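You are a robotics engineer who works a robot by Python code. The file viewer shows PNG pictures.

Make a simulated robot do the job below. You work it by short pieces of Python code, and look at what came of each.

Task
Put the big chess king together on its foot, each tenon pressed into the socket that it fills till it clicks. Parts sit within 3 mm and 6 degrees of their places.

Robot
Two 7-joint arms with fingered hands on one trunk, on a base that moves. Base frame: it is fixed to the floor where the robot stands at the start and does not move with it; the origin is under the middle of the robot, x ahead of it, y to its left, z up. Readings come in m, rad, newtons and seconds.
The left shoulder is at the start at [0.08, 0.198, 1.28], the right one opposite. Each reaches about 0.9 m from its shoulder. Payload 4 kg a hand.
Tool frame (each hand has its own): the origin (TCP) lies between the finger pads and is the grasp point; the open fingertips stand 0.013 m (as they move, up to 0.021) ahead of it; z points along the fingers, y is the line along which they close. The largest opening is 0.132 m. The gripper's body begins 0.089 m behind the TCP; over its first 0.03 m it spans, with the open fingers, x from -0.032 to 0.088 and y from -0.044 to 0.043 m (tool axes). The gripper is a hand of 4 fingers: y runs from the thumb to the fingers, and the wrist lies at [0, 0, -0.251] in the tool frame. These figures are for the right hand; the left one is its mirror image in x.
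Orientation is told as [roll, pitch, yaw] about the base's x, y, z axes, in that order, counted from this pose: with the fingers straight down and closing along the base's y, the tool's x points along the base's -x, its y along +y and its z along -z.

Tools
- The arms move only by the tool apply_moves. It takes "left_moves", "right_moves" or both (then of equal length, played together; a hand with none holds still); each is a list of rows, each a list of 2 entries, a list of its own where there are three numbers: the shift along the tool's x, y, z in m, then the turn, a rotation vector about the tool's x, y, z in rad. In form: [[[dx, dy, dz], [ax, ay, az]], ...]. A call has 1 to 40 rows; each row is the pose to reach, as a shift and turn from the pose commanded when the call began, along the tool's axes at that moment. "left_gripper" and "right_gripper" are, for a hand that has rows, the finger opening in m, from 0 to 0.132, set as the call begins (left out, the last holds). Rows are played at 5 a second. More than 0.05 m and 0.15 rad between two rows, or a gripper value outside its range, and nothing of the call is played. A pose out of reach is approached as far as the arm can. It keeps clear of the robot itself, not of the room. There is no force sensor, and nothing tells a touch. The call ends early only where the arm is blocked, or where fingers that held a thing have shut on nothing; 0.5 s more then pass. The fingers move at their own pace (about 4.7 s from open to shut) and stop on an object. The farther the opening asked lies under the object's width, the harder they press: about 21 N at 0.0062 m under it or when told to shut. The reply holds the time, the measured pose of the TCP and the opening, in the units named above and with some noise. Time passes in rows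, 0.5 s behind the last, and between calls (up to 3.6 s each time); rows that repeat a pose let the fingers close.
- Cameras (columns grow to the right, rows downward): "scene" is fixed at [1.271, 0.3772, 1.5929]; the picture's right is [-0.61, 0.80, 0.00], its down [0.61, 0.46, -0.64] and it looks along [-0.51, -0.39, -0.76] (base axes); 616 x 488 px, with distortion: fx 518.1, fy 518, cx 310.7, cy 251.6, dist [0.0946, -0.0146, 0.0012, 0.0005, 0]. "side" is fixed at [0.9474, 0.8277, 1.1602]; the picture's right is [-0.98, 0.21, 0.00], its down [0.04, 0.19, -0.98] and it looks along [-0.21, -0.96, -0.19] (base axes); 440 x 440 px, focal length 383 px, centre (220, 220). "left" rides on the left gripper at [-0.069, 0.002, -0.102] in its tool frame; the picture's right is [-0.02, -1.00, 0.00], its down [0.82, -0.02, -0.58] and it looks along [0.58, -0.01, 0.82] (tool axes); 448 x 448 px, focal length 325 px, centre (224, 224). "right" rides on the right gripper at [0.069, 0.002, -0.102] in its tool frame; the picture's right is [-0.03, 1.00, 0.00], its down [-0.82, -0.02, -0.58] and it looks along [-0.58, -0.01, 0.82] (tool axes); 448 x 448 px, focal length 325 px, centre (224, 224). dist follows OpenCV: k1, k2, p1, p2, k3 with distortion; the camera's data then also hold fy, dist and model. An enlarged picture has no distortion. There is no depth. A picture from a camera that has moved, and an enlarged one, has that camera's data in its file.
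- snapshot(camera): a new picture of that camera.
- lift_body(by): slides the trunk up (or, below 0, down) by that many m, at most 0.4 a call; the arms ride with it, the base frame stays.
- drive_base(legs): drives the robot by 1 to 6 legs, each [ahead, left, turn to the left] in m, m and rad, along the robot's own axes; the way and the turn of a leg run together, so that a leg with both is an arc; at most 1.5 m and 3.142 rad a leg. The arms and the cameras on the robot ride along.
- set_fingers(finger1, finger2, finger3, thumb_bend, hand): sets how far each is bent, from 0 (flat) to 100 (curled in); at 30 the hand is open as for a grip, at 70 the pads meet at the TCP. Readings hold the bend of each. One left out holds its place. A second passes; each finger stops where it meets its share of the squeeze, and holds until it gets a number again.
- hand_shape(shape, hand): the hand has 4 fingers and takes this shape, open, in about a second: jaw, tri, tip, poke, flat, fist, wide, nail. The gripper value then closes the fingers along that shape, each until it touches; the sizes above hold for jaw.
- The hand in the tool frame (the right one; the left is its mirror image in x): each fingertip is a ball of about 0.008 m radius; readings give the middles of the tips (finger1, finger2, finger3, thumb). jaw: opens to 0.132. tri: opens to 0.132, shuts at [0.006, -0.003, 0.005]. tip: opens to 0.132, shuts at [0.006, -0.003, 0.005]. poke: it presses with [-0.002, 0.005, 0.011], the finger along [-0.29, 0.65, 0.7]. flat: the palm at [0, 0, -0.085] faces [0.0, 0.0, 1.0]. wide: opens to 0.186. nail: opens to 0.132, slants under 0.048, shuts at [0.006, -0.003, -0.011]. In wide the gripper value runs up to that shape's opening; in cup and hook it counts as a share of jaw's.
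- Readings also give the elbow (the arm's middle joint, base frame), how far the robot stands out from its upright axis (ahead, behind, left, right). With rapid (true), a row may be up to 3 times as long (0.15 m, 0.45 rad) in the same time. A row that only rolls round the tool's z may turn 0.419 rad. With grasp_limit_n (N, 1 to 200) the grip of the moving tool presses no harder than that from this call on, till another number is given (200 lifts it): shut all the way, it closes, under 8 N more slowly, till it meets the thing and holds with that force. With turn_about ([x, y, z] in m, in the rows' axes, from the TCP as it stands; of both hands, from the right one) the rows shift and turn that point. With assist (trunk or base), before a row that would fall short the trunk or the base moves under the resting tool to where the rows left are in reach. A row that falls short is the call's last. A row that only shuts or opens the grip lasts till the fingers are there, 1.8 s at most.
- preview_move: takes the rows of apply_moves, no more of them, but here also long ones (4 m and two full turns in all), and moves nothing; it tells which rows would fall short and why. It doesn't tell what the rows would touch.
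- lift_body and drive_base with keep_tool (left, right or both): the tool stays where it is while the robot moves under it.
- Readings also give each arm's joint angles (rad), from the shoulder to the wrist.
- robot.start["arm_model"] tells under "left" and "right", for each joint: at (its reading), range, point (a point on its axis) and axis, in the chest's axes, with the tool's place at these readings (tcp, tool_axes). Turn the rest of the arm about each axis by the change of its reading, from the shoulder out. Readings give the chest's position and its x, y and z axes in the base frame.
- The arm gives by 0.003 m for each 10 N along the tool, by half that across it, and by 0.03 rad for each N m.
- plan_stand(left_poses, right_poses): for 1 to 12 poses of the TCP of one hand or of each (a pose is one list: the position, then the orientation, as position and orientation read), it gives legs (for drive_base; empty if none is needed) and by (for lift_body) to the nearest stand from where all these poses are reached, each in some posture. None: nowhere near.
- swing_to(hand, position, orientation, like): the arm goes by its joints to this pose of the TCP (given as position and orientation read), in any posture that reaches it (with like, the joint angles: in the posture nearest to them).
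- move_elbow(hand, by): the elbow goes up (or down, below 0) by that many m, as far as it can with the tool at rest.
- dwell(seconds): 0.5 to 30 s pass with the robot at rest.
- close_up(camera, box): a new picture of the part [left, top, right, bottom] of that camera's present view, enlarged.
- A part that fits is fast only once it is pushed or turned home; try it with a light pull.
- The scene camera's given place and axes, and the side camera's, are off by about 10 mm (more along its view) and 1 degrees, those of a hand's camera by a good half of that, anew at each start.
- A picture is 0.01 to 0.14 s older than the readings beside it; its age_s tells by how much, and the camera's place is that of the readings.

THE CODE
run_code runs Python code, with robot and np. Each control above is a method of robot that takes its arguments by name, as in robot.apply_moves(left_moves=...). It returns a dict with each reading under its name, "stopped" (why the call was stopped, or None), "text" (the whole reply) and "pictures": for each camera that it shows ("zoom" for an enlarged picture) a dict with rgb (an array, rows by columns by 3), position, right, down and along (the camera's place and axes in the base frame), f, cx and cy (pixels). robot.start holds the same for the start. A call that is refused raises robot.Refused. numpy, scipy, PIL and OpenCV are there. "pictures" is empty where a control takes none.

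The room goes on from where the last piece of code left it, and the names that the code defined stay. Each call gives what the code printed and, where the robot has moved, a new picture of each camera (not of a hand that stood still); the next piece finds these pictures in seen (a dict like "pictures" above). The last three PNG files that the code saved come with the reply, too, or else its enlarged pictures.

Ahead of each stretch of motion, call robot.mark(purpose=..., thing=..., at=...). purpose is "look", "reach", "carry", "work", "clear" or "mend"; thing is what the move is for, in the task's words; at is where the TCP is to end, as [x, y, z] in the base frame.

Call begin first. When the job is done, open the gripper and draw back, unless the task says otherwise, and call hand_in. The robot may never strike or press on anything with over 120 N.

Request:
begin()

```text
The code runs in /workdir/runs/start0.
time_s: 0.0
left_position: [0.4995, 0.2537, 0.9863]
left_orientation: [0.0, 0.0, 0.0]
left_grip_width: 0.132
left_shape: jaw
left_bend: [30.0, 30.0, 30.0, 30.0]
left_fingertips: [[-0.0187, 0.0739, 0.0044], [0.0185, 0.0734, 0.0049], [0.0185, -0.0745, 0.0042], [-0.0176, -0.0743, 0.0042]]
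left_joint angles: [0.131, -0.23, 1.667, 0.618, 1.262, -2.826, 2.702]
left_elbow: [0.212, 0.2159, 1.1274]
right_position: [0.5035, -0.2264, 0.9862]
right_orientation: [0.001, 0.0, 0.0]
right_grip_width: 0.1317
right_shape: jaw
right_bend: [30.0, 30.0, 30.0, 30.0]
right_fingertips: [[0.0181, 0.0731, 0.0049], [-0.018, 0.0749, 0.0049], [-0.0174, -0.0738, 0.0051], [0.0184, -0.0731, 0.0051]]
right_joint angles: [0.07, -0.211, 1.635, 0.637, 1.847, 2.861, 0.206]
right_elbow: [0.2147, -0.2083, 1.1266]
trunk travel left (down, up): [-0.689, 0.151]
robot x, y, heading: [0.0013, 0.002, -0.0]
stands out: [0.593, 0.275, 0.336, 0.309]
chest position: [0.0023, 0.0012, 1.2789]
chest axes: [[1.0, 0.0, -0.0022], [0.0, 1.0, -0.0001], [0.0022, 0.0001, 1.0]]
at 0 s; pictures: scene, right, left, side
```

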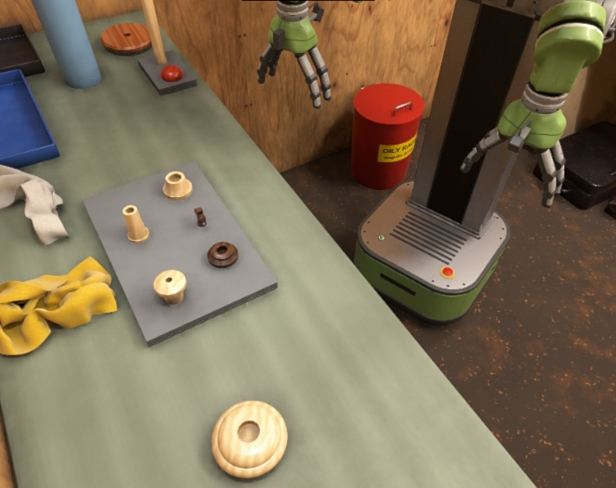

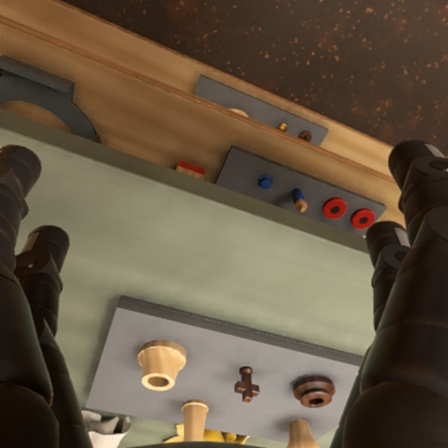

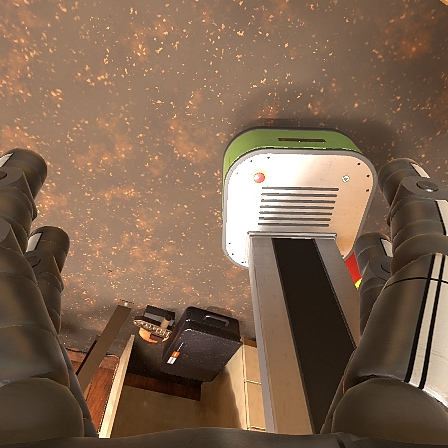

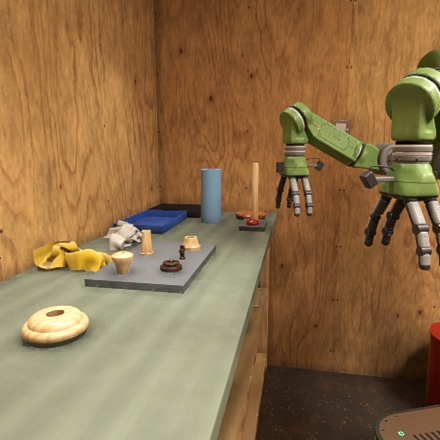

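```python
import numpy as np, cv2
from PIL import Image
S=robot.start
print(S.keys())
for k,p in S['pictures'].items():
    print(k,{a:(np.round(b,4).tolist() if a!='rgb' and not isinstance(b,str) else (b if isinstance(b,str) else b.shape)) for a,b in p.items()})
print(S['arm_model'])
z1=robot.close_up(camera='scene',box=[110,160,260,320])
z2=robot.close_up(camera='side',box=[100,215,220,295])
z3=robot.close_up(camera='right',box=[120,320,350,448])
print(z1['text'])
```

```text
dict_keys(['stopped', 'text', 'time_s', 'left_position', 'left_orientation', 'left_grip_width', 'left_shape', 'left_bend', 'left_fingertips', 'left_joint angles', 'left_elbow', 'right_position', 'right_orientation', 'right_grip_width', 'right_shape', 'right_bend', 'right_fingertips', 'right_joint angles', 'right_elbow', 'trunk travel left (down, up)', 'robot x, y, heading', 'stands out', 'chest position', 'chest axes', 'pictures', 'arm_model'])
scene {'position': [1.271, 0.3772, 1.5929], 'right': [-0.6055, 0.7959, 0.0], 'down': [0.6084, 0.4629, -0.6446], 'along': [-0.5131, -0.3903, -0.7645], 'f': 518.1, 'cx': 310.7, 'cy': 251.6, 'fy': 518.0, 'dist': [0.0946, -0.0146, 0.0012, 0.0005, 0.0], 'model': 'radial', 'age_s': 0.09, 'rgb': (488, 616, 3)}
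right {'position': [0.4349, -0.2243, 1.0876], 'right': [0.025, 0.9997, -0.0006], 'down': [0.8163, -0.0201, 0.5772], 'along': [0.577, -0.0148, -0.8166], 'f': 325.0, 'cx': 224.0, 'cy': 224.0, 'age_s': 0.03, 'rgb': (448, 448, 3)}
left {'position': [0.5678, 0.2559, 1.0889], 'right': [0.0245, -0.9997, -0.0012], 'down': [-0.8155, -0.0207, 0.5784], 'along': [-0.5783, -0.0132, -0.8158], 'f': 325.0, 'cx': 224.0, 'cy': 224.0, 'age_s': 0.04, 'rgb': (448, 448, 3)}
side {'position': [0.9474, 0.8277, 1.1602], 'right': [-0.9774, 0.2114, 0.0], 'down': [0.0408, 0.1888, -0.9812], 'along': [-0.2074, -0.959, -0.1932], 'f': 383.4, 'cx': 220.0, 'cy': 220.0, 'age_s': 0.066, 'rgb': (440, 440, 3)}
{'left': {'at': [0.13177, -0.23091, 1.66644, 0.6182, 1.26205, -2.82586, 2.70107], 'range': [[-1.8675, 1.8675], [-1.15192, 2.16421], [-0.45379, 1.65806], [0.03491, 2.56563], [-2.86234, 2.86234], [-2.86234, 2.86234], [-3.00197, 3.00197]], 'point': [[0.077, 0.1975, 0.1004], [0.0772, 0.1975, 0.0003], [0.0394, 0.1924, -0.1632], [0.2092, 0.2149, -0.1498], [0.3115, 0.2285, -0.1362], [0.4934, 0.2526, -0.0394], [0.4937, 0.2527, -0.1094]], 'axis': [[-0.0022, -0.0001, 1.0], [0.1313, -0.9913, 0.0002], [0.1313, -0.9913, 0.0002], [0.1313, -0.9913, 0.0002], [-0.877, -0.1163, -0.4663], [-0.7854, -0.3693, 0.4967], [-0.0041, -0.0009, 1.0]], 'slides': [False, False, False, False, False, False, False], 'tcp': [0.4945, 0.2528, -0.2908], 'tool_axes': [[-1.0, 0.0004, -0.0041], [0.0004, 1.0, 0.0009], [0.0041, 0.0009, -1.0]]}, 'right': {'at': [0.06912, -0.21049, 1.63555, 0.63722, 1.84621, 2.86112, 0.2063], 'range': [[-1.8675, 1.8675], [-1.15192, 2.16421], [-0.45379, 1.65806], [0.03491, 2.56563], [-2.86234, 2.86234], [-2.86234, 2.86234], [-3.00197, 3.00197]], 'point': [[0.077, -0.1976, 0.1003], [0.0772, -0.1976, 0.0003], [0.0426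, -0.1952, -0.164], [0.2135, -0.207, -0.1524], [0.3163, -0.2141, -0.1379], [0.4986, -0.2268, -0.0396], [0.4989, -0.2268, -0.1096]], 'axis': [[0.0022, 0.0001, -1.0], [-0.0691, -0.9976, -0.0002], [-0.0691, -0.9976, -0.0002], [-0.0691, -0.9976, -0.0002], [0.8785, -0.061, 0.4737], [0.8495, 0.1773, -0.4968], [0.0039, 0.0002, -1.0]], 'slides': [False, False, False, False, False, False, False], 'tcp': [0.4996, -0.2267, -0.2909], 'tool_axes': [[-1.0, 0.0001, -0.0039], [0.0001, 1.0, 0.0002], [0.0039, 0.0002, -1.0]]}}
3.06 times; it has an f, cx and cy of its own
at 0 s; pictures: 002_zoom.png, 003_zoom.png, 004_zoom.png
```

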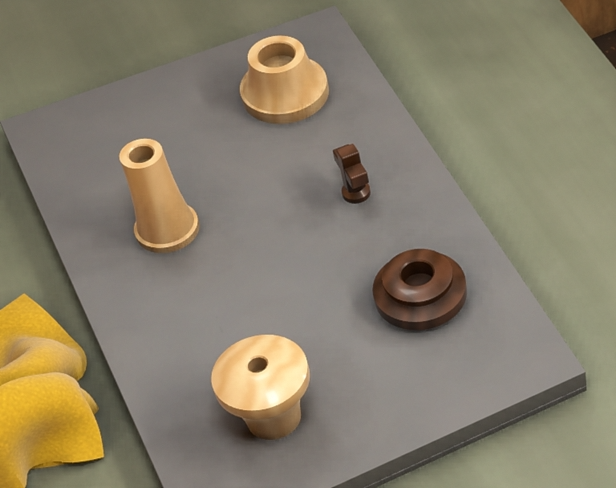

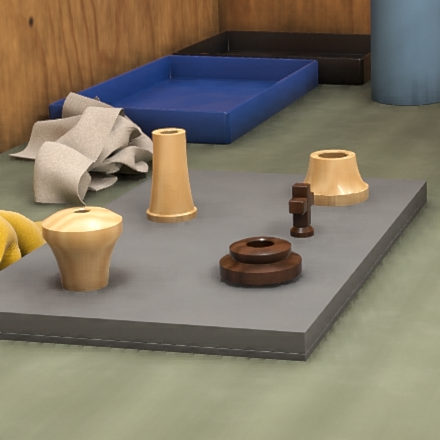

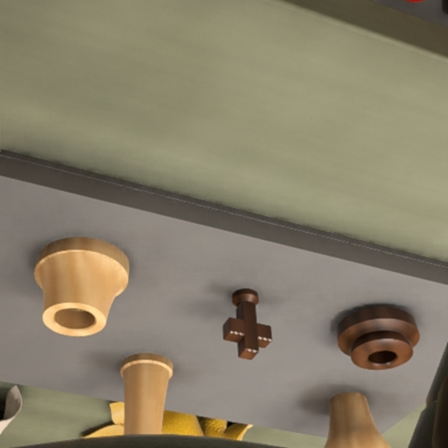

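```python
def zoom(cam,cx,cy,half):
    shp=S['pictures'][cam]['rgb'].shape
    hw=half; hh=half*shp[0]/shp[1]
    r=robot.close_up(camera=cam,box=[int(round(cx-hw)),int(round(cy-hh)),int(round(cx+hw)),int(round(cy+hh))])
    return r['pictures']['zoom']
def save(name,arr): Image.fromarray(arr).save(name)
Z={}
Z['sc_foot']=zoom('scene',250,439,55)
Z['sc_skirt']=zoom('scene',185,200,51)
Z['sc_stem']=zoom('scene',140,222,51)
Z['sc_collar']=zoom('scene',215,240,51)
Z['sc_head']=zoom('scene',171,287,51)
Z['sd_foot']=zoom('side',55,326,40)
Z['sd_a']=zoom('side',135,252,37)
Z['sd_b']=zoom('side',180,252,37)
print({k:(v['rgb'].shape,v['f'],v['cx'],v['cy']) for k,v in Z.items()})
print(Z['sc_foot'].keys())
save('a.png',np.vstack([np.hstack([Z['sc_skirt']['rgb'],Z['sc_stem']['rgb']]),np.hstack([Z['sc_collar']['rgb'],Z['sc_head']['rgb']])]))
save('b.png',Z['sc_foot']['rgb'])
save('c.png',np.hstack([Z['sd_foot']['rgb'],Z['sd_a']['rgb'],Z['sd_b']['rgb']]))
```

```text
{'sc_foot': ((488, 616, 3), 2935.8, 648.1, -800.9), 'sc_skirt': ((488, 616, 3), 3168.2, 1070.1, 558.0), 'sc_stem': ((488, 616, 3), 3177.9, 1342.2, 424.4), 'sc_collar': ((488, 616, 3), 3157.2, 887.8, 314.2), 'sc_head': ((488, 616, 3), 3171.5, 1154.9, 28.2), 'sd_foot': ((440, 440, 3), 2108.7, 1127.5, -363.0), 'sd_a': ((440, 440, 3), 2279.6, 725.4, 29.7), 'sd_b': ((440, 440, 3), 2279.6, 457.8, 29.7)}
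dict_keys(['position', 'right', 'down', 'along', 'f', 'cx', 'cy', 'age_s', 'rgb'])
at 0 s; pictures: a.png, b.png, c.png
```

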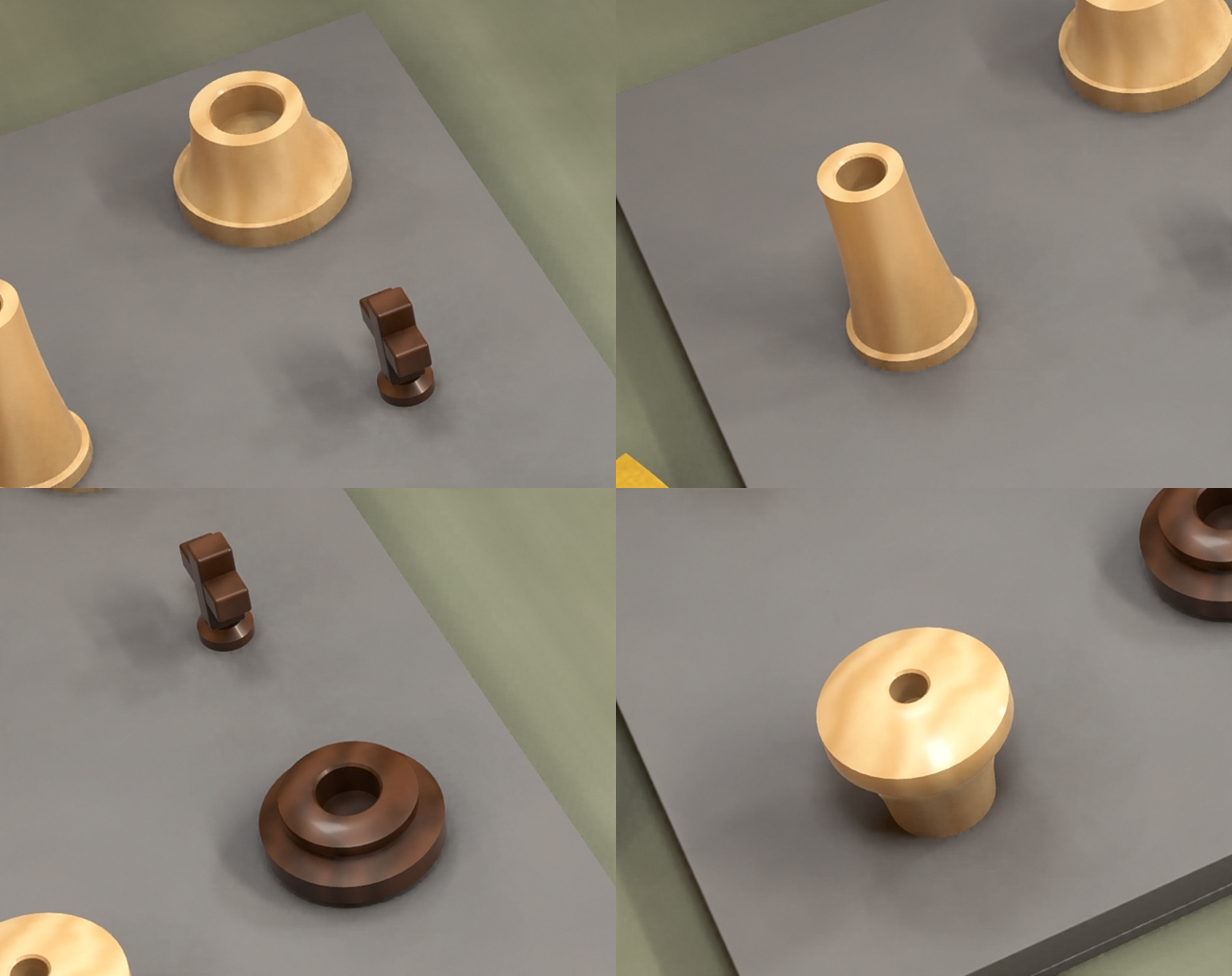

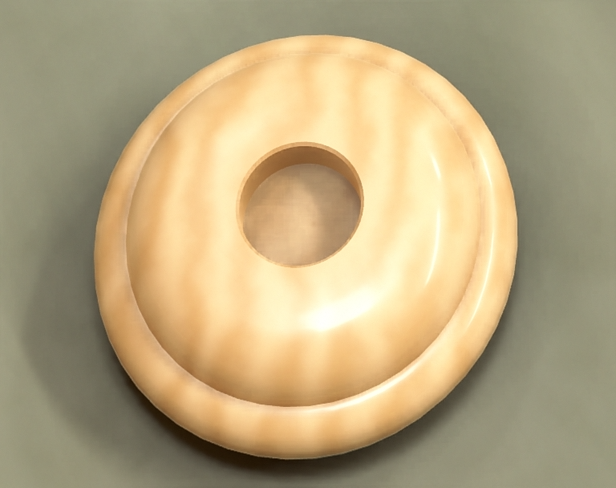

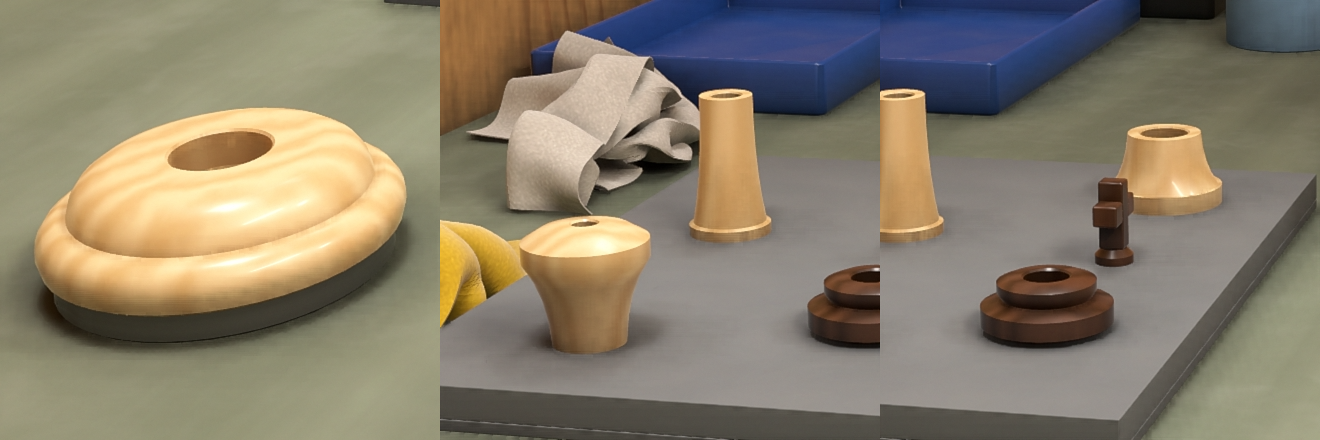

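```python
def ray(p,u,v):
    d=np.array(p['along'])+np.array(p['right'])*(u-p['cx'])/p['f']+np.array(p['down'])*(v-p['cy'])/p.get('fy',p['f'])
    return np.array(p['position'],float),d/np.linalg.norm(d)
def proj(p,X):
    X=np.atleast_2d(X)-np.array(p['position'])
    z=X@np.array(p['along']);x=X@np.array(p['right'])/z;y=X@np.array(p['down'])/z
    if 'dist' in p:
        k1,k2,p1,p2,k3=p['dist'];r2=x*x+y*y;c=1+k1*r2+k2*r2*r2+k3*r2**3
        x,y=x*c+2*p1*x*y+p2*(r2+2*x*x),y*c+p1*(r2+2*y*y)+2*p2*x*y
    return np.stack([p['cx']+p['f']*x,p['cy']+p.get('fy',p['f'])*y],1)
def tri(rays):
    A=np.zeros((3,3));b=np.zeros(3)
    for o,d in rays:
        M=np.eye(3)-np.outer(d,d);A+=M;b+=M@o
    X=np.linalg.solve(A,b)
    return X,[np.linalg.norm(np.cross(X-o,d)) for o,d in rays]
Z['r0']=z3['pictures']['zoom']
obs={'skirt':[('sc_skirt',247,108),('sd_b',283,131),('r0',74,319)],
'stem':[('sc_stem',244,172),('sd_a',286,94)],
'collar':[('sc_collar',348,301),('sd_b',166,275),('r0',382,358)],
'head':[('sc_head',293,198),('sd_a',145,223)],
'cross':[('sc_skirt',390,299),('sd_b',233,181),('r0',248,354)],
'foot':[('sc_foot',300,204),('sd_foot',221,150)]}
for k,o in obs.items():
    X,e=tri([ray(Z[n],u,v) for n,u,v in o[:2]]);print(k,X.round(4),np.round(e,4))
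    if len(o)>2:
        X,e=tri([ray(Z[n],u,v) for n,u,v in o]);print('   3:',X.round(4),np.round(e,4))
Z['r_skirt']=zoom('right',162,366,38)
Z['r_cross']=zoom('right',247,384,38)
Z['r_collar']=zoom('right',313,392,38)
Z['r_stem']=zoom('right',195,410,38)
Z['r_head']=zoom('right',300,410,38)
save('a.png',np.vstack([np.hstack([Z['r_skirt']['rgb'],Z['r_cross']['rgb']]),np.hstack([Z['r_collar']['rgb'],Z['r_stem']['rgb']])]))
```

```text
skirt [ 0.7937 -0.3336  0.8735] [0.0039 0.0039]
   3: [ 0.8003 -0.3144  0.8835] [0.008  0.0077 0.0042]
stem [ 0.9297 -0.2983  0.9085] [0.003 0.003]
collar [ 0.8724 -0.1309  0.8621] [0.0028 0.0028]
   3: [ 0.8761 -0.1178  0.871 ] [0.007  0.0059 0.0043]
head [ 0.9923 -0.1335  0.8928] [0.0018 0.0018]
cross [ 0.8319 -0.2271  0.8768] [0.0031 0.0031]
   3: [ 0.8372 -0.2102  0.8866] [0.0078 0.0069 0.0045]
foot [1.0996 0.1361 0.8633] [0.0013 0.0013]
at 0 s; pictures: a.png
```

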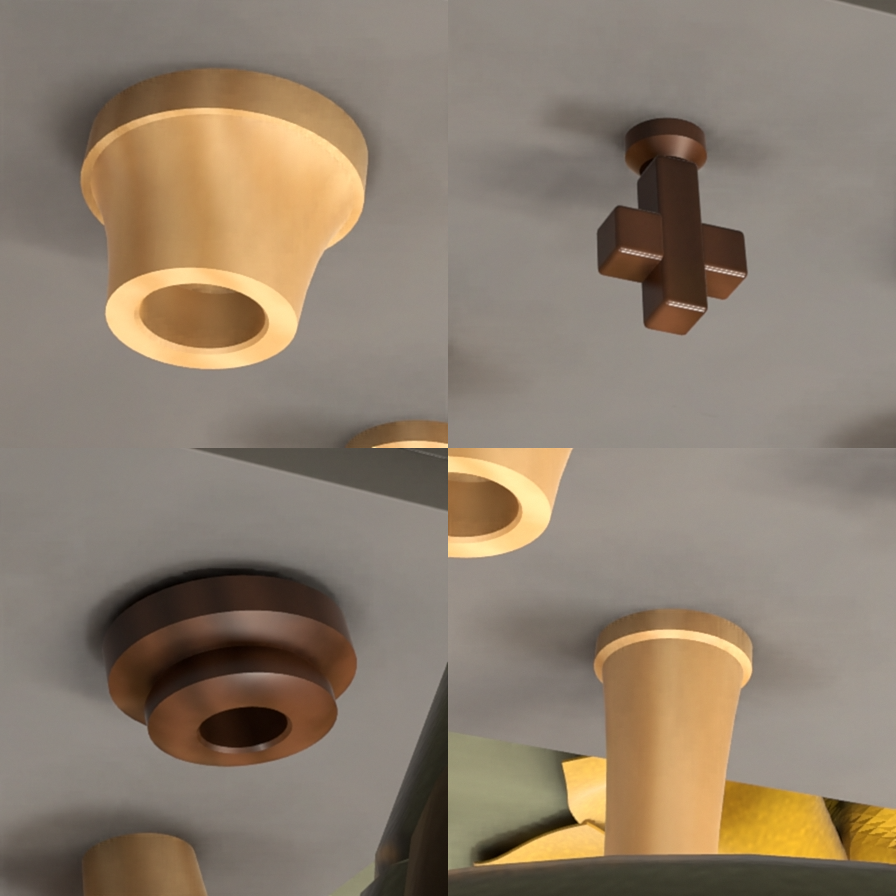

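```python
def undist(p,u,v):
    if 'dist' not in p: return u,v
    K=np.array([[p['f'],0,p['cx']],[0,p['fy'],p['cy']],[0,0,1.]])
    q=cv2.undistortPoints(np.array([[[u,v]]],float),K,np.array(p['dist']),P=K)[0,0]
    return q[0],q[1]
def onz(p,u,v,z):
    o,d=ray(p,*undist(p,u,v));return o+d*(z-o[2])/d[2]
P=S['pictures']
for uv in [(281,175),(400,320),(537,487)]: print('edge',onz(P['scene'],*uv,0.825).round(3))
for uv in [(275,215),(250,310),(218,439)]: print('edge side',onz(P['side'],*uv,0.825).round(3))
for uv in [(0,128),(200,197),(360,252)]: print('edge r',onz(P['right'],*uv,0.825).round(3))
for uv in [(84,200),(193,163),(277,283),(147,342)]: print('board',onz(P['scene'],*uv,0.845).round(3))
for h in ['left','right']:
    print(h, proj(P['scene'],S[h+'_position']),proj(P['side'],S[h+'_position']))
Z['sc_rh']=zoom('scene',295,70,60)
Z['sc_lh']=zoom('scene',515,165,65)
Z['sd_rh']=zoom('side',297,190,37)
Z['sd_lh']=zoom('side',395,230,45)
save('a.png',np.hstack([Z['sc_rh']['rgb'],Z['sc_lh']['rgb']]))
save('b.png',np.hstack([Z['sd_rh']['rgb'],Z['sd_lh']['rgb']]))
```

```text
edge [ 0.619 -0.201  0.825]
edge [0.785 0.203 0.825]
edge [0.903 0.486 0.825]
edge side [ 0.301 -0.902  0.825]
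edge side [0.73  0.117 0.825]
edge side [0.868 0.449 0.825]
edge r [ 0.52  -0.41   0.825]
edge r [ 0.589 -0.251  0.825]
edge r [ 0.66  -0.087  0.825]
board [ 0.938 -0.453  0.845]
board [ 0.723 -0.363  0.845]
board [ 0.864 -0.008  0.845]
board [ 1.084 -0.1    0.845]
left [[524.89117999 173.04459765]] [[399.21459334 244.91131184]]
right [[303.22709195  81.80088779]] [[291.18768739 204.34897934]]
at 0 s; pictures: a.png, b.png
```

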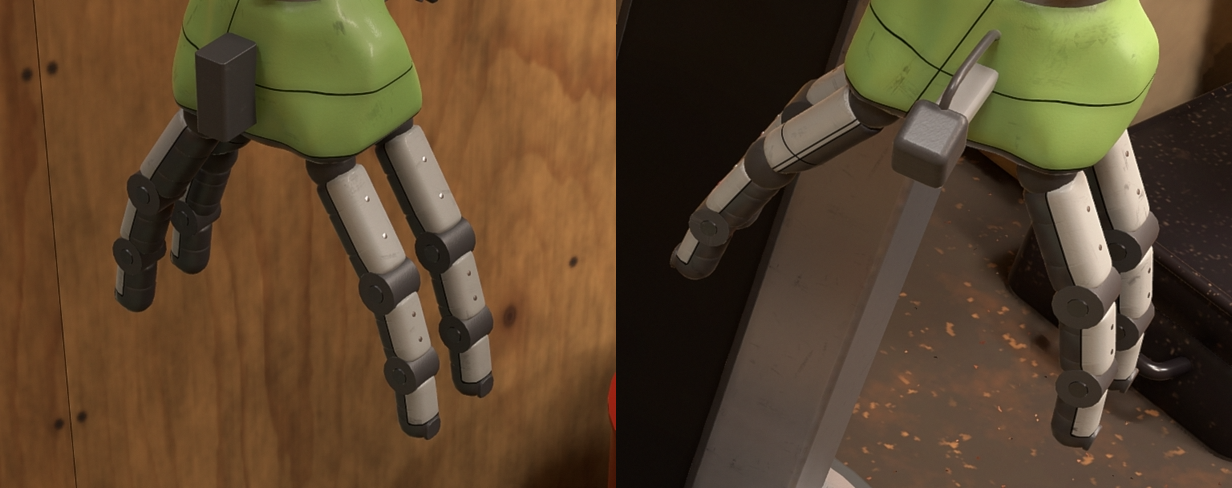

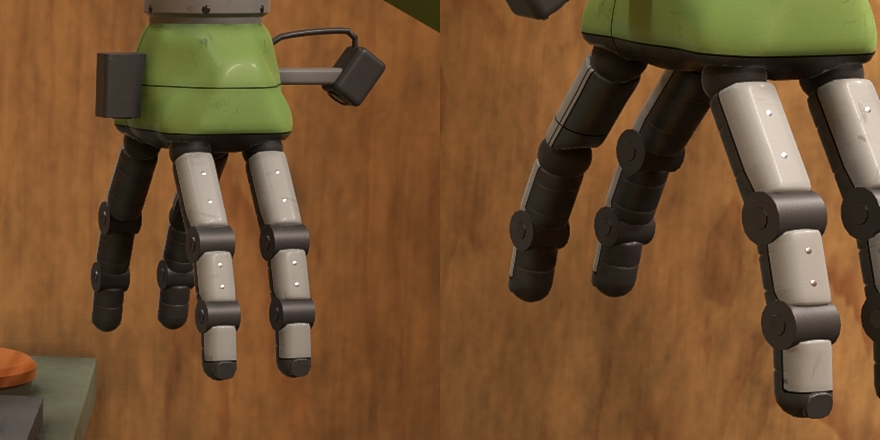

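```python
from scipy.spatial.transform import Rotation as Rot
from scipy.optimize import least_squares
R0=np.diag([-1.,1,-1])
def toolR(o): return Rot.from_euler('xyz',o).as_matrix()@R0
def tips(r,h):
    return np.array(r[h+'_position'])+np.array(r[h+'_fingertips'])@toolR(r[h+'_orientation']).T
for n,p in Z.items():
    p['cam']={'sc':'scene','sd':'side'}.get(n[:2],'right')
for n,p in P.items(): p['cam']=n
def corr(p,c):
    # c: 6-vector in the camera's own axes
    A=np.array([p['right'],p['down'],p['along']],float).T
    U,_,Vt=np.linalg.svd(A);A=U@Vt
    q=dict(p);q['position']=np.array(p['position'])+A@c[:3]
    B=A@Rot.from_rotvec(c[3:6]).as_matrix()
    q['right'],q['down'],q['along']=B.T
    return q
tr=tips(S,'right');tl=tips(S,'left');print(tr,tl)
known=[('sc_rh',472,377,tr[0]),('sc_rh',419,419,tr[1]),('sc_rh',136,292,tr[2]),('sc_rh',191,256,tr[3]),
('sc_lh',78,258,tl[3]),('sc_lh',461,425,tl[0]),
('sd_rh',294,361,tr[0]),('sd_rh',219,363,tr[1]),('sd_rh',107,317,tr[2]),('sd_rh',173,315,tr[3]),
('sd_lh',90,281,tl[3]),('sd_lh',174,276,tl[2]),('sd_lh',363,392,tl[0])]
names=list(obs);cams=['scene','side','right']
X0=np.array([tri([ray(Z[n],u,v) for n,u,v in obs[k]])[0] for k in names])
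def res(x):
    C=dict(zip(cams,x[:18].reshape(3,6)));X=x[18:].reshape(-1,3);r=[]
    for c in cams:
        s=np.array([.006,.006,.012,.012,.012,.012])*(0.55 if c=='right' else 1);r+=list(C[c]/s)
    for n,u,v,Xk in known: r+=list((proj(corr(Z[n],C[Z[n]['cam']]),Xk)[0]-[u,v])/2.5)
    for k,Xk in zip(names,X):
        for n,u,v in obs[k]: r+=list((proj(corr(Z[n],C[Z[n]['cam']]),Xk)[0]-[u,v])/1.2)
    return np.array(r)
sol=least_squares(res,np.r_[np.zeros(18),X0.ravel()])
C=dict(zip(cams,sol.x[:18].reshape(3,6)));print({k:v.round(4) for k,v in C.items()})
cov=np.linalg.inv(sol.jac.T@sol.jac);sd=np.sqrt(np.diag(cov))
PX={}
for k,X,s in zip(names,sol.x[18:].reshape(-1,3),sd[18:].reshape(-1,3)): print(k,X.round(4),s.round(4));PX[k]=X
print(sol.fun.round(1))
```

```text
[[ 0.4854     -0.15329514  0.9813731 ]
 [ 0.5215     -0.15149514  0.9813749 ]
 [ 0.5209     -0.30019486  0.9810262 ]
 [ 0.4851     -0.29949486  0.9810269 ]] [[0.5182 0.3276 0.9819]
 [0.481  0.3271 0.9814]
 [0.481  0.1792 0.9821]
 [0.5171 0.1794 0.9821]]
{'scene': array([ 0.0025, -0.0019, -0.0126,  0.0029,  0.0169, -0.0009]), 'side': array([-0.0009,  0.0003,  0.0107,  0.0095, -0.0009, -0.0049]), 'right': array([ 0.003 ,  0.001 , -0.0065, -0.0021,  0.0048, -0.0059])}
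skirt [ 0.7949 -0.3034  0.8941] [0.0011 0.0018 0.0018]
stem [ 0.9271 -0.2728  0.9253] [0.0011 0.0024 0.0025]
collar [ 0.8713 -0.1076  0.8807] [0.0012 0.0018 0.0021]
head [ 0.9879 -0.1133  0.9079] [0.0013 0.0023 0.0027]
cross [ 0.8321 -0.2003  0.8965] [0.0011 0.0017 0.0019]
foot [1.0928 0.1508 0.8766] [0.0017 0.0021 0.0032]
[ 0.4 -0.3 -1.1  0.2  1.4 -0.1 -0.1  0.1  0.9  0.8 -0.1 -0.4  0.9  0.3
 -1.  -0.3  0.7 -0.9 -1.1 -0.5  0.6 -0.4  0.3  0.1  0.5  0.2  1.4 -0.5
 -0.6  0.4 -1.1 -0.2  0.4  0.2 -0.1  0.  -0.5  0.2  0.7 -0.2 -0.3  0.1
 -0.3  0.2 -0.2  0.   0.4  0.3  0.1  0.4  0.1 -0.3 -0.4  0.3 -0.3  0.
  0.3 -0.   0.5 -0.1  0.  -0.  -0.   0.  -0.1  0.7  0.6 -0.9 -0.3 -0.2
  0.1 -0.2 -0.2  0.1]
at 0 s; pictures: none, as the robot has not moved
```

```python
def cp(n): return corr(Z[n],C[Z[n]['cam']])
def rz(n,u,v,k):
    o,d=ray(cp(n),u,v);a=PX[k][:2]
    t=np.dot(a-o[:2],d[:2])/np.dot(d[:2],d[:2]);X=o+t*d
    return round(np.linalg.norm(X[:2]-a),4),round(X[2],4)
def crop(n,box,s=3):
    im=Z[n]['rgb'][box[1]:box[3],box[0]:box[2]]
    return cv2.resize(im,None,fx=s,fy=s,interpolation=cv2.INTER_CUBIC)
def rect_side(n,k,z0,z1,w=0.04,ppm=6000,axis=None):
    # resample on the vertical plane through the axis facing the camera
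    p=cp(n);a=np.array(PX[k][:2] if axis is None else axis);d=a-p['position'][:2];d/=np.linalg.norm(d);e=np.array([d[1],-d[0]])
    s=np.arange(-w,w,1/ppm);z=np.arange(z1,z0,-1/ppm);SS,ZZ=np.meshgrid(s,z)
    X=np.stack([a[0]+SS*e[0],a[1]+SS*e[1],ZZ],-1).reshape(-1,3);uv=proj(p,X).astype(np.float32)
    im=cv2.remap(p['rgb'],uv[:,0].reshape(SS.shape),uv[:,1].reshape(SS.shape),cv2.INTER_CUBIC)
    im=(255*(im/255.)**0.7).astype(np.uint8);ov=im.copy()
    for zz in np.arange(np.ceil(z0*100)/100,z1,0.01):
        y=int(round((z1-zz)*ppm));cv2.line(ov,(0,y),(im.shape[1],y),(0,255,255),1);cv2.putText(im,'%.2f'%zz,(0,y-2),0,0.4,(255,255,255));cv2.putText(ov,'%.2f'%zz,(0,y-2),0,0.4,(255,255,255))
    for ss in np.arange(-np.floor(w*100)/100,w,0.01):
        x=int(round((ss+w)*ppm));cv2.line(ov,(x,0),(x,im.shape[0]),(255,0,0) if abs(ss)<1e-6 else (0,255,255),1)
    return cv2.addWeighted(im,0.7,ov,0.3,0)
def rect_top(n,c,w=0.035,ppm=6000,g=0.7):
    p=cp(n);s=np.arange(-w,w,1/ppm);A,B=np.meshgrid(s,s)
    X=np.stack([c[0]-B,c[1]-A,0*A+c[2]],-1).reshape(-1,3);uv=proj(p,X).astype(np.float32)
    im=cv2.remap(p['rgb'],uv[:,0].reshape(A.shape),uv[:,1].reshape(A.shape),cv2.INTER_CUBIC)
    im=(255*(im/255.)**g).astype(np.uint8);ov=im.copy();m=int(round(w*ppm))
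    for r in np.arange(0.005,w,0.005): cv2.circle(ov,(m,m),int(round(r*ppm)),(0,255,255),1)
    cv2.drawMarker(ov,(m,m),(255,0,0))
    return cv2.addWeighted(im,0.6,ov,0.4,0)
save('a.png',np.hstack([rect_side('sd_b','skirt',0.84,0.935),rect_side('sd_a','stem',0.84,0.935),rect_side('sd_b','collar',0.84,0.935)]))
save('b.png',np.hstack([rect_side('sd_a','head',0.82,0.915),rect_side('sd_b','cross',0.82,0.915,w=0.025),rect_side('sd_foot','foot',0.82,0.915,w=0.065)]))
save('c.png',np.vstack([np.hstack([rect_top('sc_foot',PX['foot']),rect_top('sc_skirt',PX['skirt']),rect_top('sc_stem',PX['stem'])]),np.hstack([rect_top('sc_collar',PX['collar']),rect_top('sc_head',PX['head']),rect_top('sc_skirt',PX['cross'])])]))
```

```text
at 0 s; pictures: a.png, b.png, c.png
```

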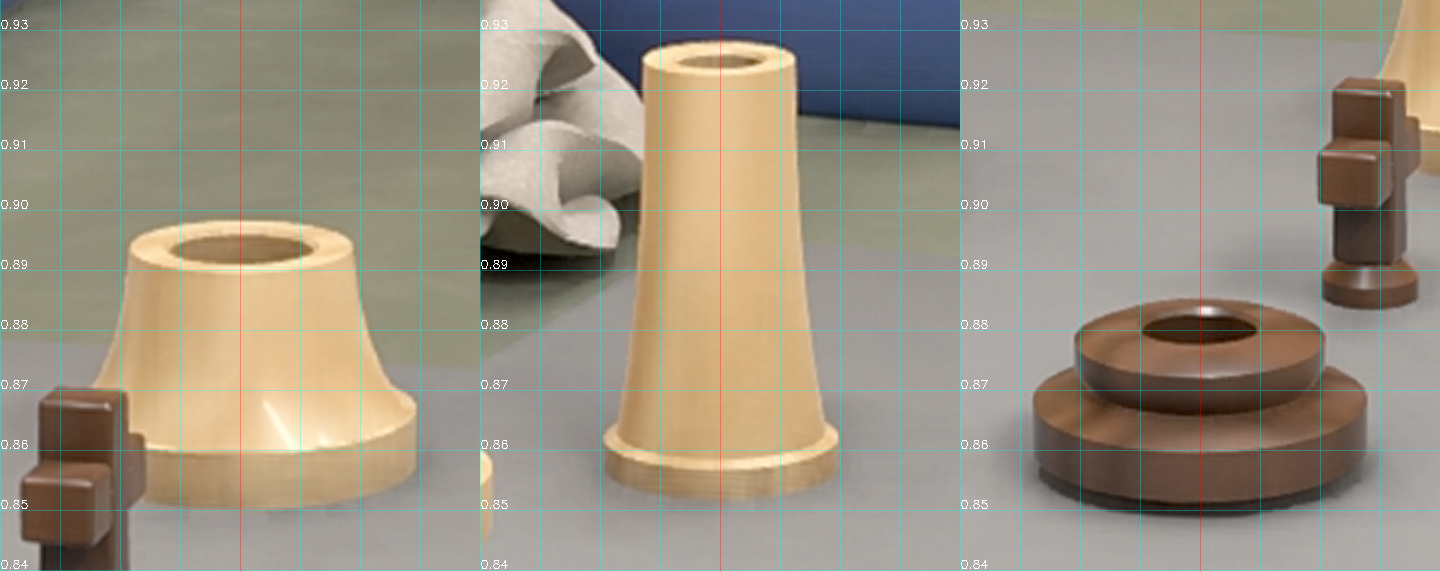

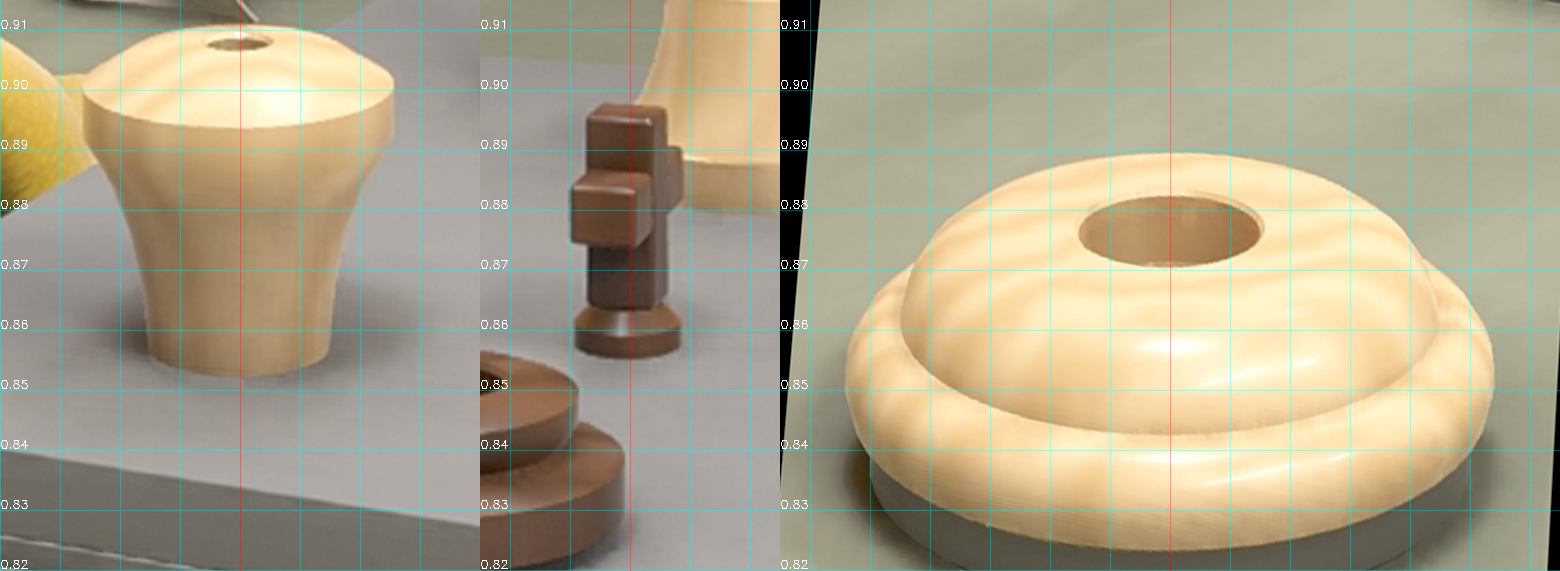

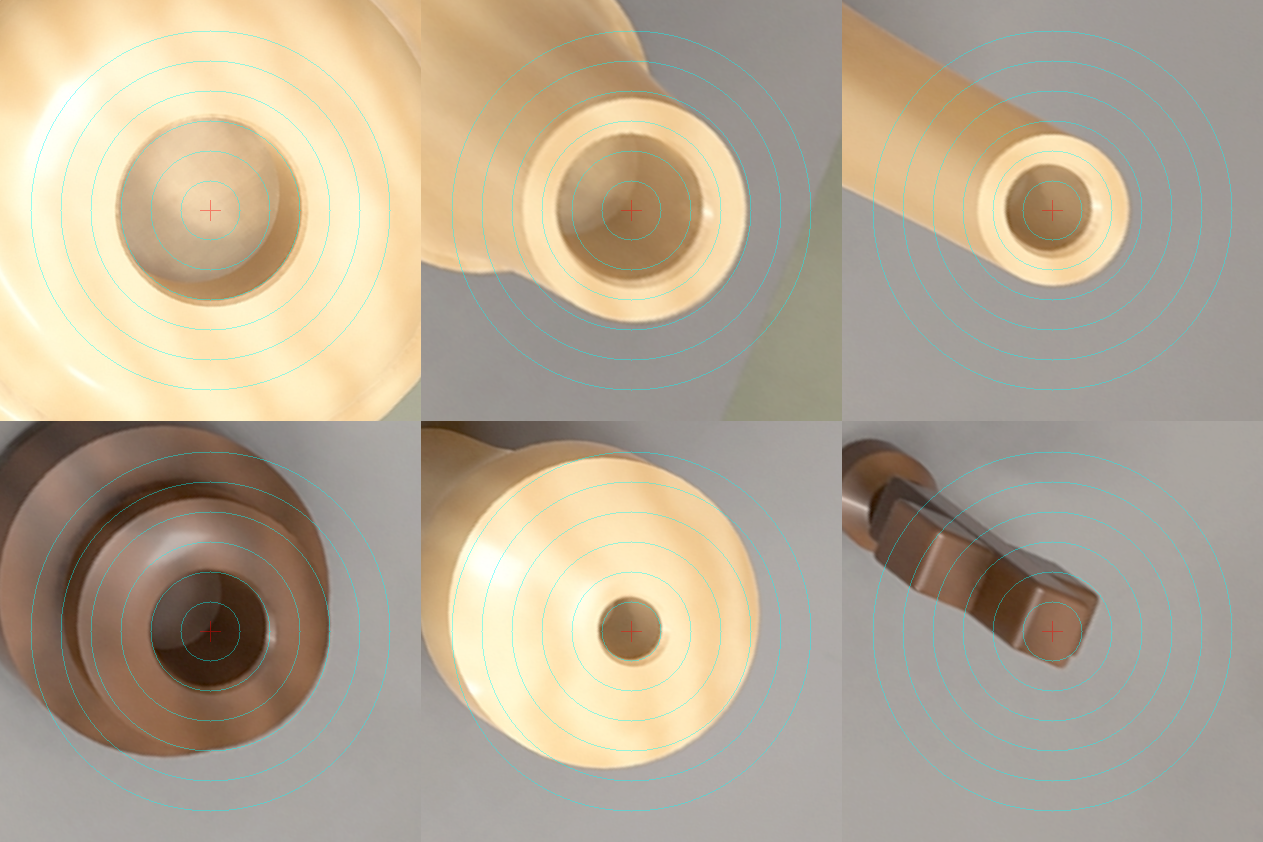

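```python
Pc={k:(corr(P[k],C[k]) if k in C else P[k]) for k in P}
E=np.array([onz(Pc['scene'],*uv,0.836) for uv in [(281,175),(537,487)]]);print(E)
t=(E[1]-E[0])[:2];t/=np.linalg.norm(t);n_=np.array([t[1],-t[0]]);hd=np.arctan2(n_[1],n_[0]);print(n_,t,hd,E[0,:2]@n_)
NT=np.array([n_,t])
for k in PX: print(k,(NT@PX[k][:2]).round(3))
for nm,uv in [('cyl',(84,78)),('post',(161,62)),('plate',(197,83)),('cloth',(60,235)),('glove',(115,305))]: print(nm,(NT@onz(Pc['scene'],*uv,0.84)[:2]).round(3))
for uv in [(357,268),(440,323),(465,315),(400,303)]: print('base',onz(Pc['scene'],*uv,0.03).round(3))
AM=S['arm_model']
def fk(h,q):
    m=AM[h];T=np.eye(4);pts=[]
    for i in range(7):
        a=np.array(m['axis'][i]);a=a/np.linalg.norm(a);p=np.array(m['point'][i]);pts.append((T@np.r_[p,1])[:3])
        R=Rot.from_rotvec(a*(q[i]-m['at'][i])).as_matrix();Ti=np.eye(4);Ti[:3,:3]=R;Ti[:3,3]=p-R@p;T=T@Ti
    return (T@np.r_[m['tcp'],1])[:3],T[:3,:3]@np.array(m['tool_axes']).T,np.array(pts)
def ik(h,pos,R,q0,w=0.003):
    lo,hi=np.array(AM[h]['range']).T
    def f(q):
        p,Rq,_=fk(h,q);return np.r_[p-pos,0.3*Rot.from_matrix(Rq@R.T).as_rotvec(),w*(q-q0)]
    s=least_squares(f,np.clip(q0,lo+1e-3,hi-1e-3),bounds=(lo,hi));return s.x,np.linalg.norm(s.fun[:6])
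for h in ['left','right']:
    q0=np.array(S[h+'_joint angles']);y=0.1975*(1 if h=='left' else -1)
    for r in [0.5,0.6,0.7,0.75]:
        for z in [-0.52,-0.42,-0.3,-0.15]:
            q,e=ik(h,np.array([0.077+r,y,z]),R0,q0);print(h,r,z,q.round(2),round(e,4))
```

```text
[[ 0.60764956 -0.18283028  0.836     ]
 [ 0.89784974  0.50366923  0.836     ]]
[ 0.92108369 -0.38936466] [0.38936466 0.92108369] -0.39994171647907817 0.6308837495787739
skirt [0.85 0.03]
stem [0.96 0.11]
collar [0.844 0.24 ]
head [0.954 0.28 ]
cross [0.844 0.139]
foot [0.948 0.564]
cyl [ 0.899 -0.503]
post [ 0.699 -0.488]
plate [ 0.654 -0.35 ]
cloth [1.087 0.019]
glove [1.047 0.231]
base [ 0.149 -0.205  0.03 ]
base [0.179 0.167 0.03 ]
base [0.094 0.222 0.03 ]
base [0.191 0.011 0.03 ]
left 0.5 -0.52 [ 0.    0.21  0.79  0.55  0.6  -1.87  2.17] 0.0001
left 0.5 -0.42 [ 0.    0.15  1.02  0.62  0.8  -2.24  2.37] 0.0001
left 0.5 -0.3 [ 0.    0.22  1.26  0.52  1.12 -2.67  2.69] 0.0001
left 0.5 -0.15 [ 0.    0.52  1.55  0.03  1.3  -2.86  2.87] 0.0177
left 0.6 -0.52 [ 0.    1.12 -0.17  0.33  0.43 -1.49  2.  ] 0.0083
left 0.6 -0.42 [ 0.    0.83  0.39  0.38  0.63 -1.94  2.2 ] 0.0004
left 0.6 -0.3 [ 0.    0.84  0.61  0.39  0.87 -2.34  2.44] 0.0002
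left 0.6 -0.15 [ 0.    1.14  0.63  0.25  1.19 -2.74  2.76] 0.0003
left 0.7 -0.52 [ 0.    1.18 -0.21  0.33  0.38 -1.34  1.95] 0.0822
left 0.7 -0.42 [ 0.    1.32 -0.21  0.33  0.47 -1.58  2.04] 0.057
left 0.7 -0.3 [ 0.    1.49 -0.2   0.33  0.59 -1.85  2.16] 0.0419
left 0.7 -0.15 [ 0.    1.71 -0.2   0.33  0.75 -2.16  2.32] 0.0462
left 0.75 -0.52 [ 0.    1.19 -0.21  0.33  0.36 -1.28  1.93] 0.1201
left 0.75 -0.42 [ 0.    1.32 -0.21  0.33  0.43 -1.49  2.  ] 0.0954
left 0.75 -0.3 [ 0.    1.49 -0.21  0.33  0.54 -1.74  2.11] 0.0805
left 0.75 -0.15 [ 0.    1.7  -0.21  0.33  0.67 -2.02  2.24] 0.0841
right 0.5 -0.52 [-0.    0.21  0.76  0.58  2.54  1.89  0.96] 0.0001
right 0.5 -0.42 [-0.    0.16  0.96  0.68  2.32  2.27  0.75] 0.0001
right 0.5 -0.3 [-0.    0.23  1.2   0.6   1.95  2.75  0.38] 0.0001
right 0.5 -0.15 [-0.    0.52  1.55  0.03  1.84  2.86  0.27] 0.0177
right 0.6 -0.52 [-0.    1.12 -0.17  0.33  2.71  1.49  1.14] 0.0084
right 0.6 -0.42 [-0.    0.83  0.37  0.4   2.51  1.95  0.94] 0.0004
right 0.6 -0.3 [-0.    0.84  0.58  0.43  2.26  2.36  0.69] 0.0002
right 0.6 -0.15 [-0.    1.13  0.6   0.31  1.9   2.81  0.33] 0.0003
right 0.7 -0.52 [-0.    1.17 -0.21  0.33  2.76  1.34  1.19] 0.0823
right 0.7 -0.42 [-0.    1.31 -0.21  0.33  2.67  1.58  1.1 ] 0.057
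right 0.7 -0.3 [-0.    1.49 -0.2   0.33  2.56  1.85  0.98] 0.042
right 0.7 -0.15 [-0.    1.71 -0.2   0.33  2.39  2.16  0.82] 0.0462
right 0.75 -0.52 [-0.    1.19 -0.21  0.33  2.79  1.28  1.22] 0.1202
right 0.75 -0.42 [-0.    1.32 -0.21  0.33  2.71  1.49  1.14] 0.0955
right 0.75 -0.3 [-0.    1.49 -0.21  0.33  2.61  1.74  1.04] 0.0806
right 0.75 -0.15 [-0.    1.7  -0.21  0.33  2.47  2.02  0.9 ] 0.0842
at 0 s; pictures: none, as the robot has not moved
```

```python
for h in ['left','right']:
  for yaw in [-0.39]:
    poses=[list(PX[k][:2])+[z,0,0,yaw] for k,z in [('skirt',0.88),('stem',0.89),('collar',0.875),('head',0.90),('cross',0.89),('foot',0.90),('foot',1.13)]]
    r=robot.plan_stand(**{h+'_poses':[[float(a) for a in p] for p in poses]});print(h,yaw,r['text'])
```

```text
left -0.39 legs: [[0.375, 0.0, 0.0], [0.0, 0.0, -1.047]]
by: 0.1
right -0.39 legs: [[0.45, 0.15, 0.0], [0.0, 0.0, 0.524]]
by: 0.1
at 0 s; pictures: scene, side
```

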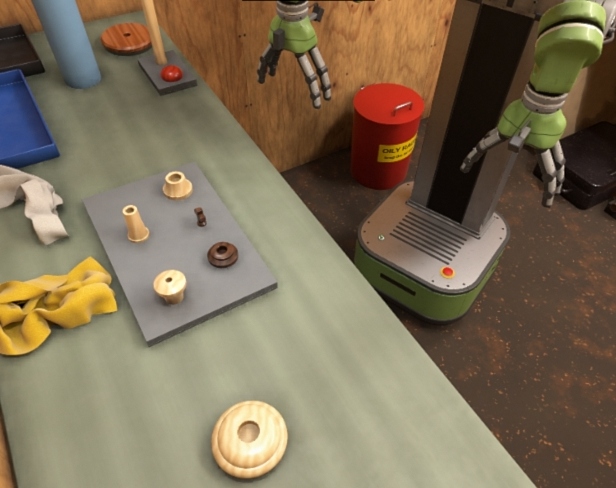

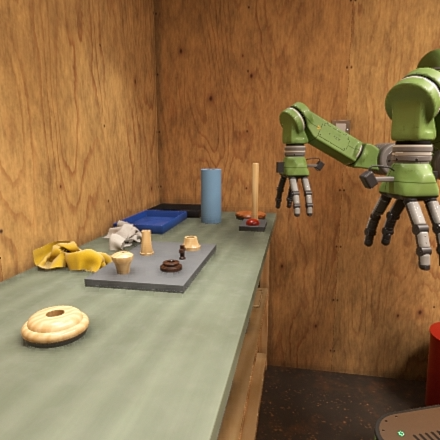

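```python
for i in range(4):
    r=robot.snapshot(camera='left');p=r['pictures']['left'];print(r['text'][:200],p['position'],p['along'],p['right'])
print(r.keys())
Z['l_open']=dict(P['left'])
a=zoom('scene',430,250,100);b=zoom('side',280,340,99)
save('a.png',a['rgb']);save('b.png',b['rgb'])
for uv in [(170,25),(300,100),(400,150),(70,0)]: print('cab floor r',(NT@onz(Pc['right'],*uv,0.0)[:2]).round(3))
for uv in [(266,368),(258,439)]: print('cab floor side',(NT@onz(Pc['side'],*uv,0.0)[:2]).round(3))
X,e=tri([ray(Pc['scene'],*undist(Pc['scene'],448,272)),ray(P['left'],259,178)]);print('estop',X,e)
X,e=tri([ray(Pc['scene'],*undist(Pc['scene'],381,238)),ray(P['left'],346,179)]);print('led',X,e)
for uv in [(295,148),(222,215),(373,190),(232,165),(365,163)]: print(onz(P['left'],*uv,X[2]).round(3))
for uv in [(295,128),(235,140)]: print(onz(P['left'],*uv,0.03).round(3))
```

```text
taken [0.5678 0.2559 1.0889] [-0.5783 -0.0132 -0.8158] [ 0.0245 -0.9997 -0.0012]
taken [0.5678 0.2559 1.0889] [-0.5783 -0.0132 -0.8158] [ 0.0245 -0.9997 -0.0012]
taken [0.5678 0.2559 1.0889] [-0.5783 -0.0132 -0.8158] [ 0.0245 -0.9997 -0.0012]
taken [0.5678 0.2559 1.0889] [-0.5783 -0.0132 -0.8158] [ 0.0245 -0.9997 -0.0012]
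dict_keys(['stopped', 'text', 'taken', 'pictures'])
cab floor r [ 0.611 -0.152]
cab floor r [0.654 0.299]
cab floor r [0.672 0.714]
cab floor r [ 0.658 -0.426]
cab floor side [ 0.657 -0.769]
cab floor side [ 0.653 -0.249]
estop [0.14336987 0.13705671 0.25795129] [np.float64(0.009805886765822615), np.float64(0.009805886765822648)]
led [ 0.11879515 -0.13179656  0.21439036] [np.float64(0.010672189312997155), np.float64(0.01067218931299723)]
[0.216 0.047 0.214]
[-0.017  0.249  0.214]
[ 0.087 -0.212  0.214]
[0.16  0.224 0.214]
[ 0.176 -0.163  0.214]
[0.212 0.014 0.03 ]
[0.166 0.21  0.03 ]
at 0 s; pictures: a.png, b.png
```

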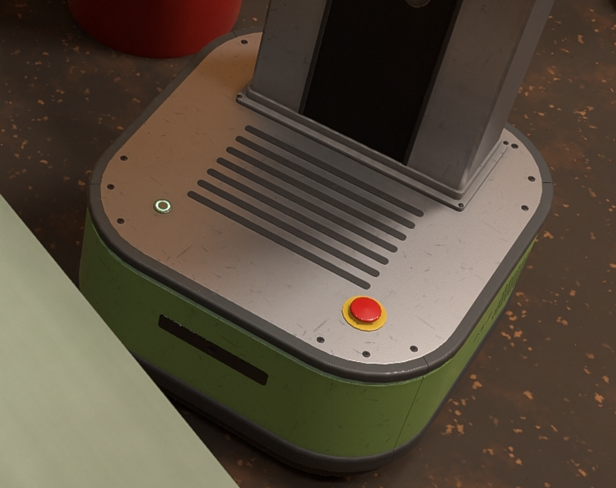

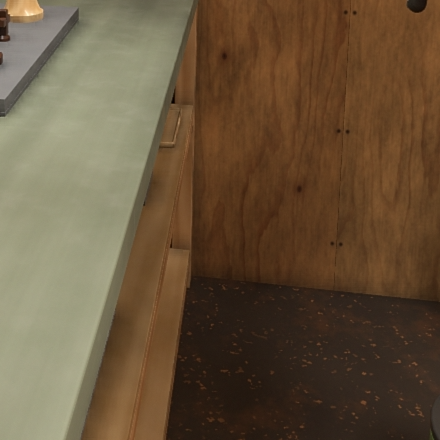

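```python
LOG=[]
def show(r,keys=('time_s','left_position','left_orientation','left_grip_width','left_bend','left_fingertips','left_joint angles','robot x, y, heading','chest position')):
    LOG.append(r);print('stopped:',r['stopped'])
    for k in keys: print('  ',k,r.get(k))
th=-0.75;tgt=NT.T@np.array([0.30,0.176])
V=np.array([[np.sin(th),-(1-np.cos(th))],[1-np.cos(th),np.sin(th)]])/th
leg=np.linalg.solve(V,tgt-np.array([0.001,0.002]));print(tgt,leg)
end=tgt+Rot.from_euler('z',th).as_matrix()[:2,:2]@np.array([0.4985,0.252])
robot.mark(purpose='reach',thing='the chess king parts on the board',at=[float(end[0]),float(end[1]),1.056])
r=robot.lift_body(by=0.07);show(r)
r=robot.drive_base(legs=[[float(leg[0]),float(leg[1]),th]]);show(r);print(r['text'])
```

```text
[0.34485329 0.04530133] [0.311344   0.17019728]
stopped: None
   time_s 1.4
   left_position [0.4996, 0.2526, 1.0568]
   left_orientation [0.0, 0.0, 0.0]
   left_grip_width 0.132
   left_bend [30.0, 30.0, 30.0, 30.0]
   left_fingertips [[-0.0187, 0.0739, 0.0044], [0.0185, 0.0734, 0.0049], [0.0185, -0.0745, 0.0042], [-0.0176, -0.0743, 0.0042]]
   left_joint angles [0.131, -0.232, 1.684, 0.595, 1.246, -2.808, 2.686]
   robot x, y, heading [0.0013, 0.002, -0.0]
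   chest position [0.0029, -0.0006, 1.3475]
stopped: None
   time_s 4.5
   left_position [0.8837, -0.1106, 1.0558]
   left_orientation [0.001, 0.001, -0.747]
   left_grip_width 0.132
   left_bend [30.0, 30.0, 30.0, 30.0]
   left_fingertips [[-0.0187, 0.0739, 0.0044], [0.0185, 0.0734, 0.0049], [0.0185, -0.0745, 0.0042], [-0.0176, -0.0743, 0.0042]]
   left_joint angles [0.131, -0.232, 1.688, 0.593, 1.25, -2.812, 2.688]
   robot x, y, heading [0.3467, 0.0421, -0.749]
   chest position [0.3482, 0.0412, 1.3474]
time_s: 4.5
left_position: [0.8837, -0.1106, 1.0558]
left_orientation: [0.001, 0.001, -0.747]
left_grip_width: 0.132
left_shape: jaw
left_bend: [30.0, 30.0, 30.0, 30.0]
left_fingertips: [[-0.0187, 0.0739, 0.0044], [0.0185, 0.0734, 0.0049], [0.0185, -0.0745, 0.0042], [-0.0176, -0.0743, 0.0042]]
left_joint angles: [0.131, -0.232, 1.688, 0.593, 1.25, -2.812, 2.688]
left_elbow: [0.6479, 0.0566, 1.1986]
right_position: [0.5616, -0.4659, 1.0571]
right_orientation: [0.0, 0.001, -0.75]
right_grip_width: 0.1317
right_shape: jaw
right_bend: [30.0, 30.0, 30.0, 30.0]
right_fingertips: [[0.0181, 0.0731, 0.0049], [-0.018, 0.0749, 0.0049], [-0.0174, -0.0738, 0.0051], [0.0184, -0.0731, 0.0051]]
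right_joint angles: [0.068, -0.209, 1.646, 0.625, 1.84, 2.869, 0.199]
right_elbow: [0.3653, -0.2539, 1.1947]
trunk travel left (down, up): [-0.757, 0.083]
robot x, y, heading: [0.3467, 0.0421, -0.749]
stands out: [0.594, 0.275, 0.336, 0.309]
chest position: [0.3482, 0.0412, 1.3474]
chest axes: [[0.7328, -0.6805, -0.0028], [0.6805, 0.7328, -0.0002], [0.0022, -0.0017, 1.0]]
at 5 s; pictures: scene, right, left, side
```

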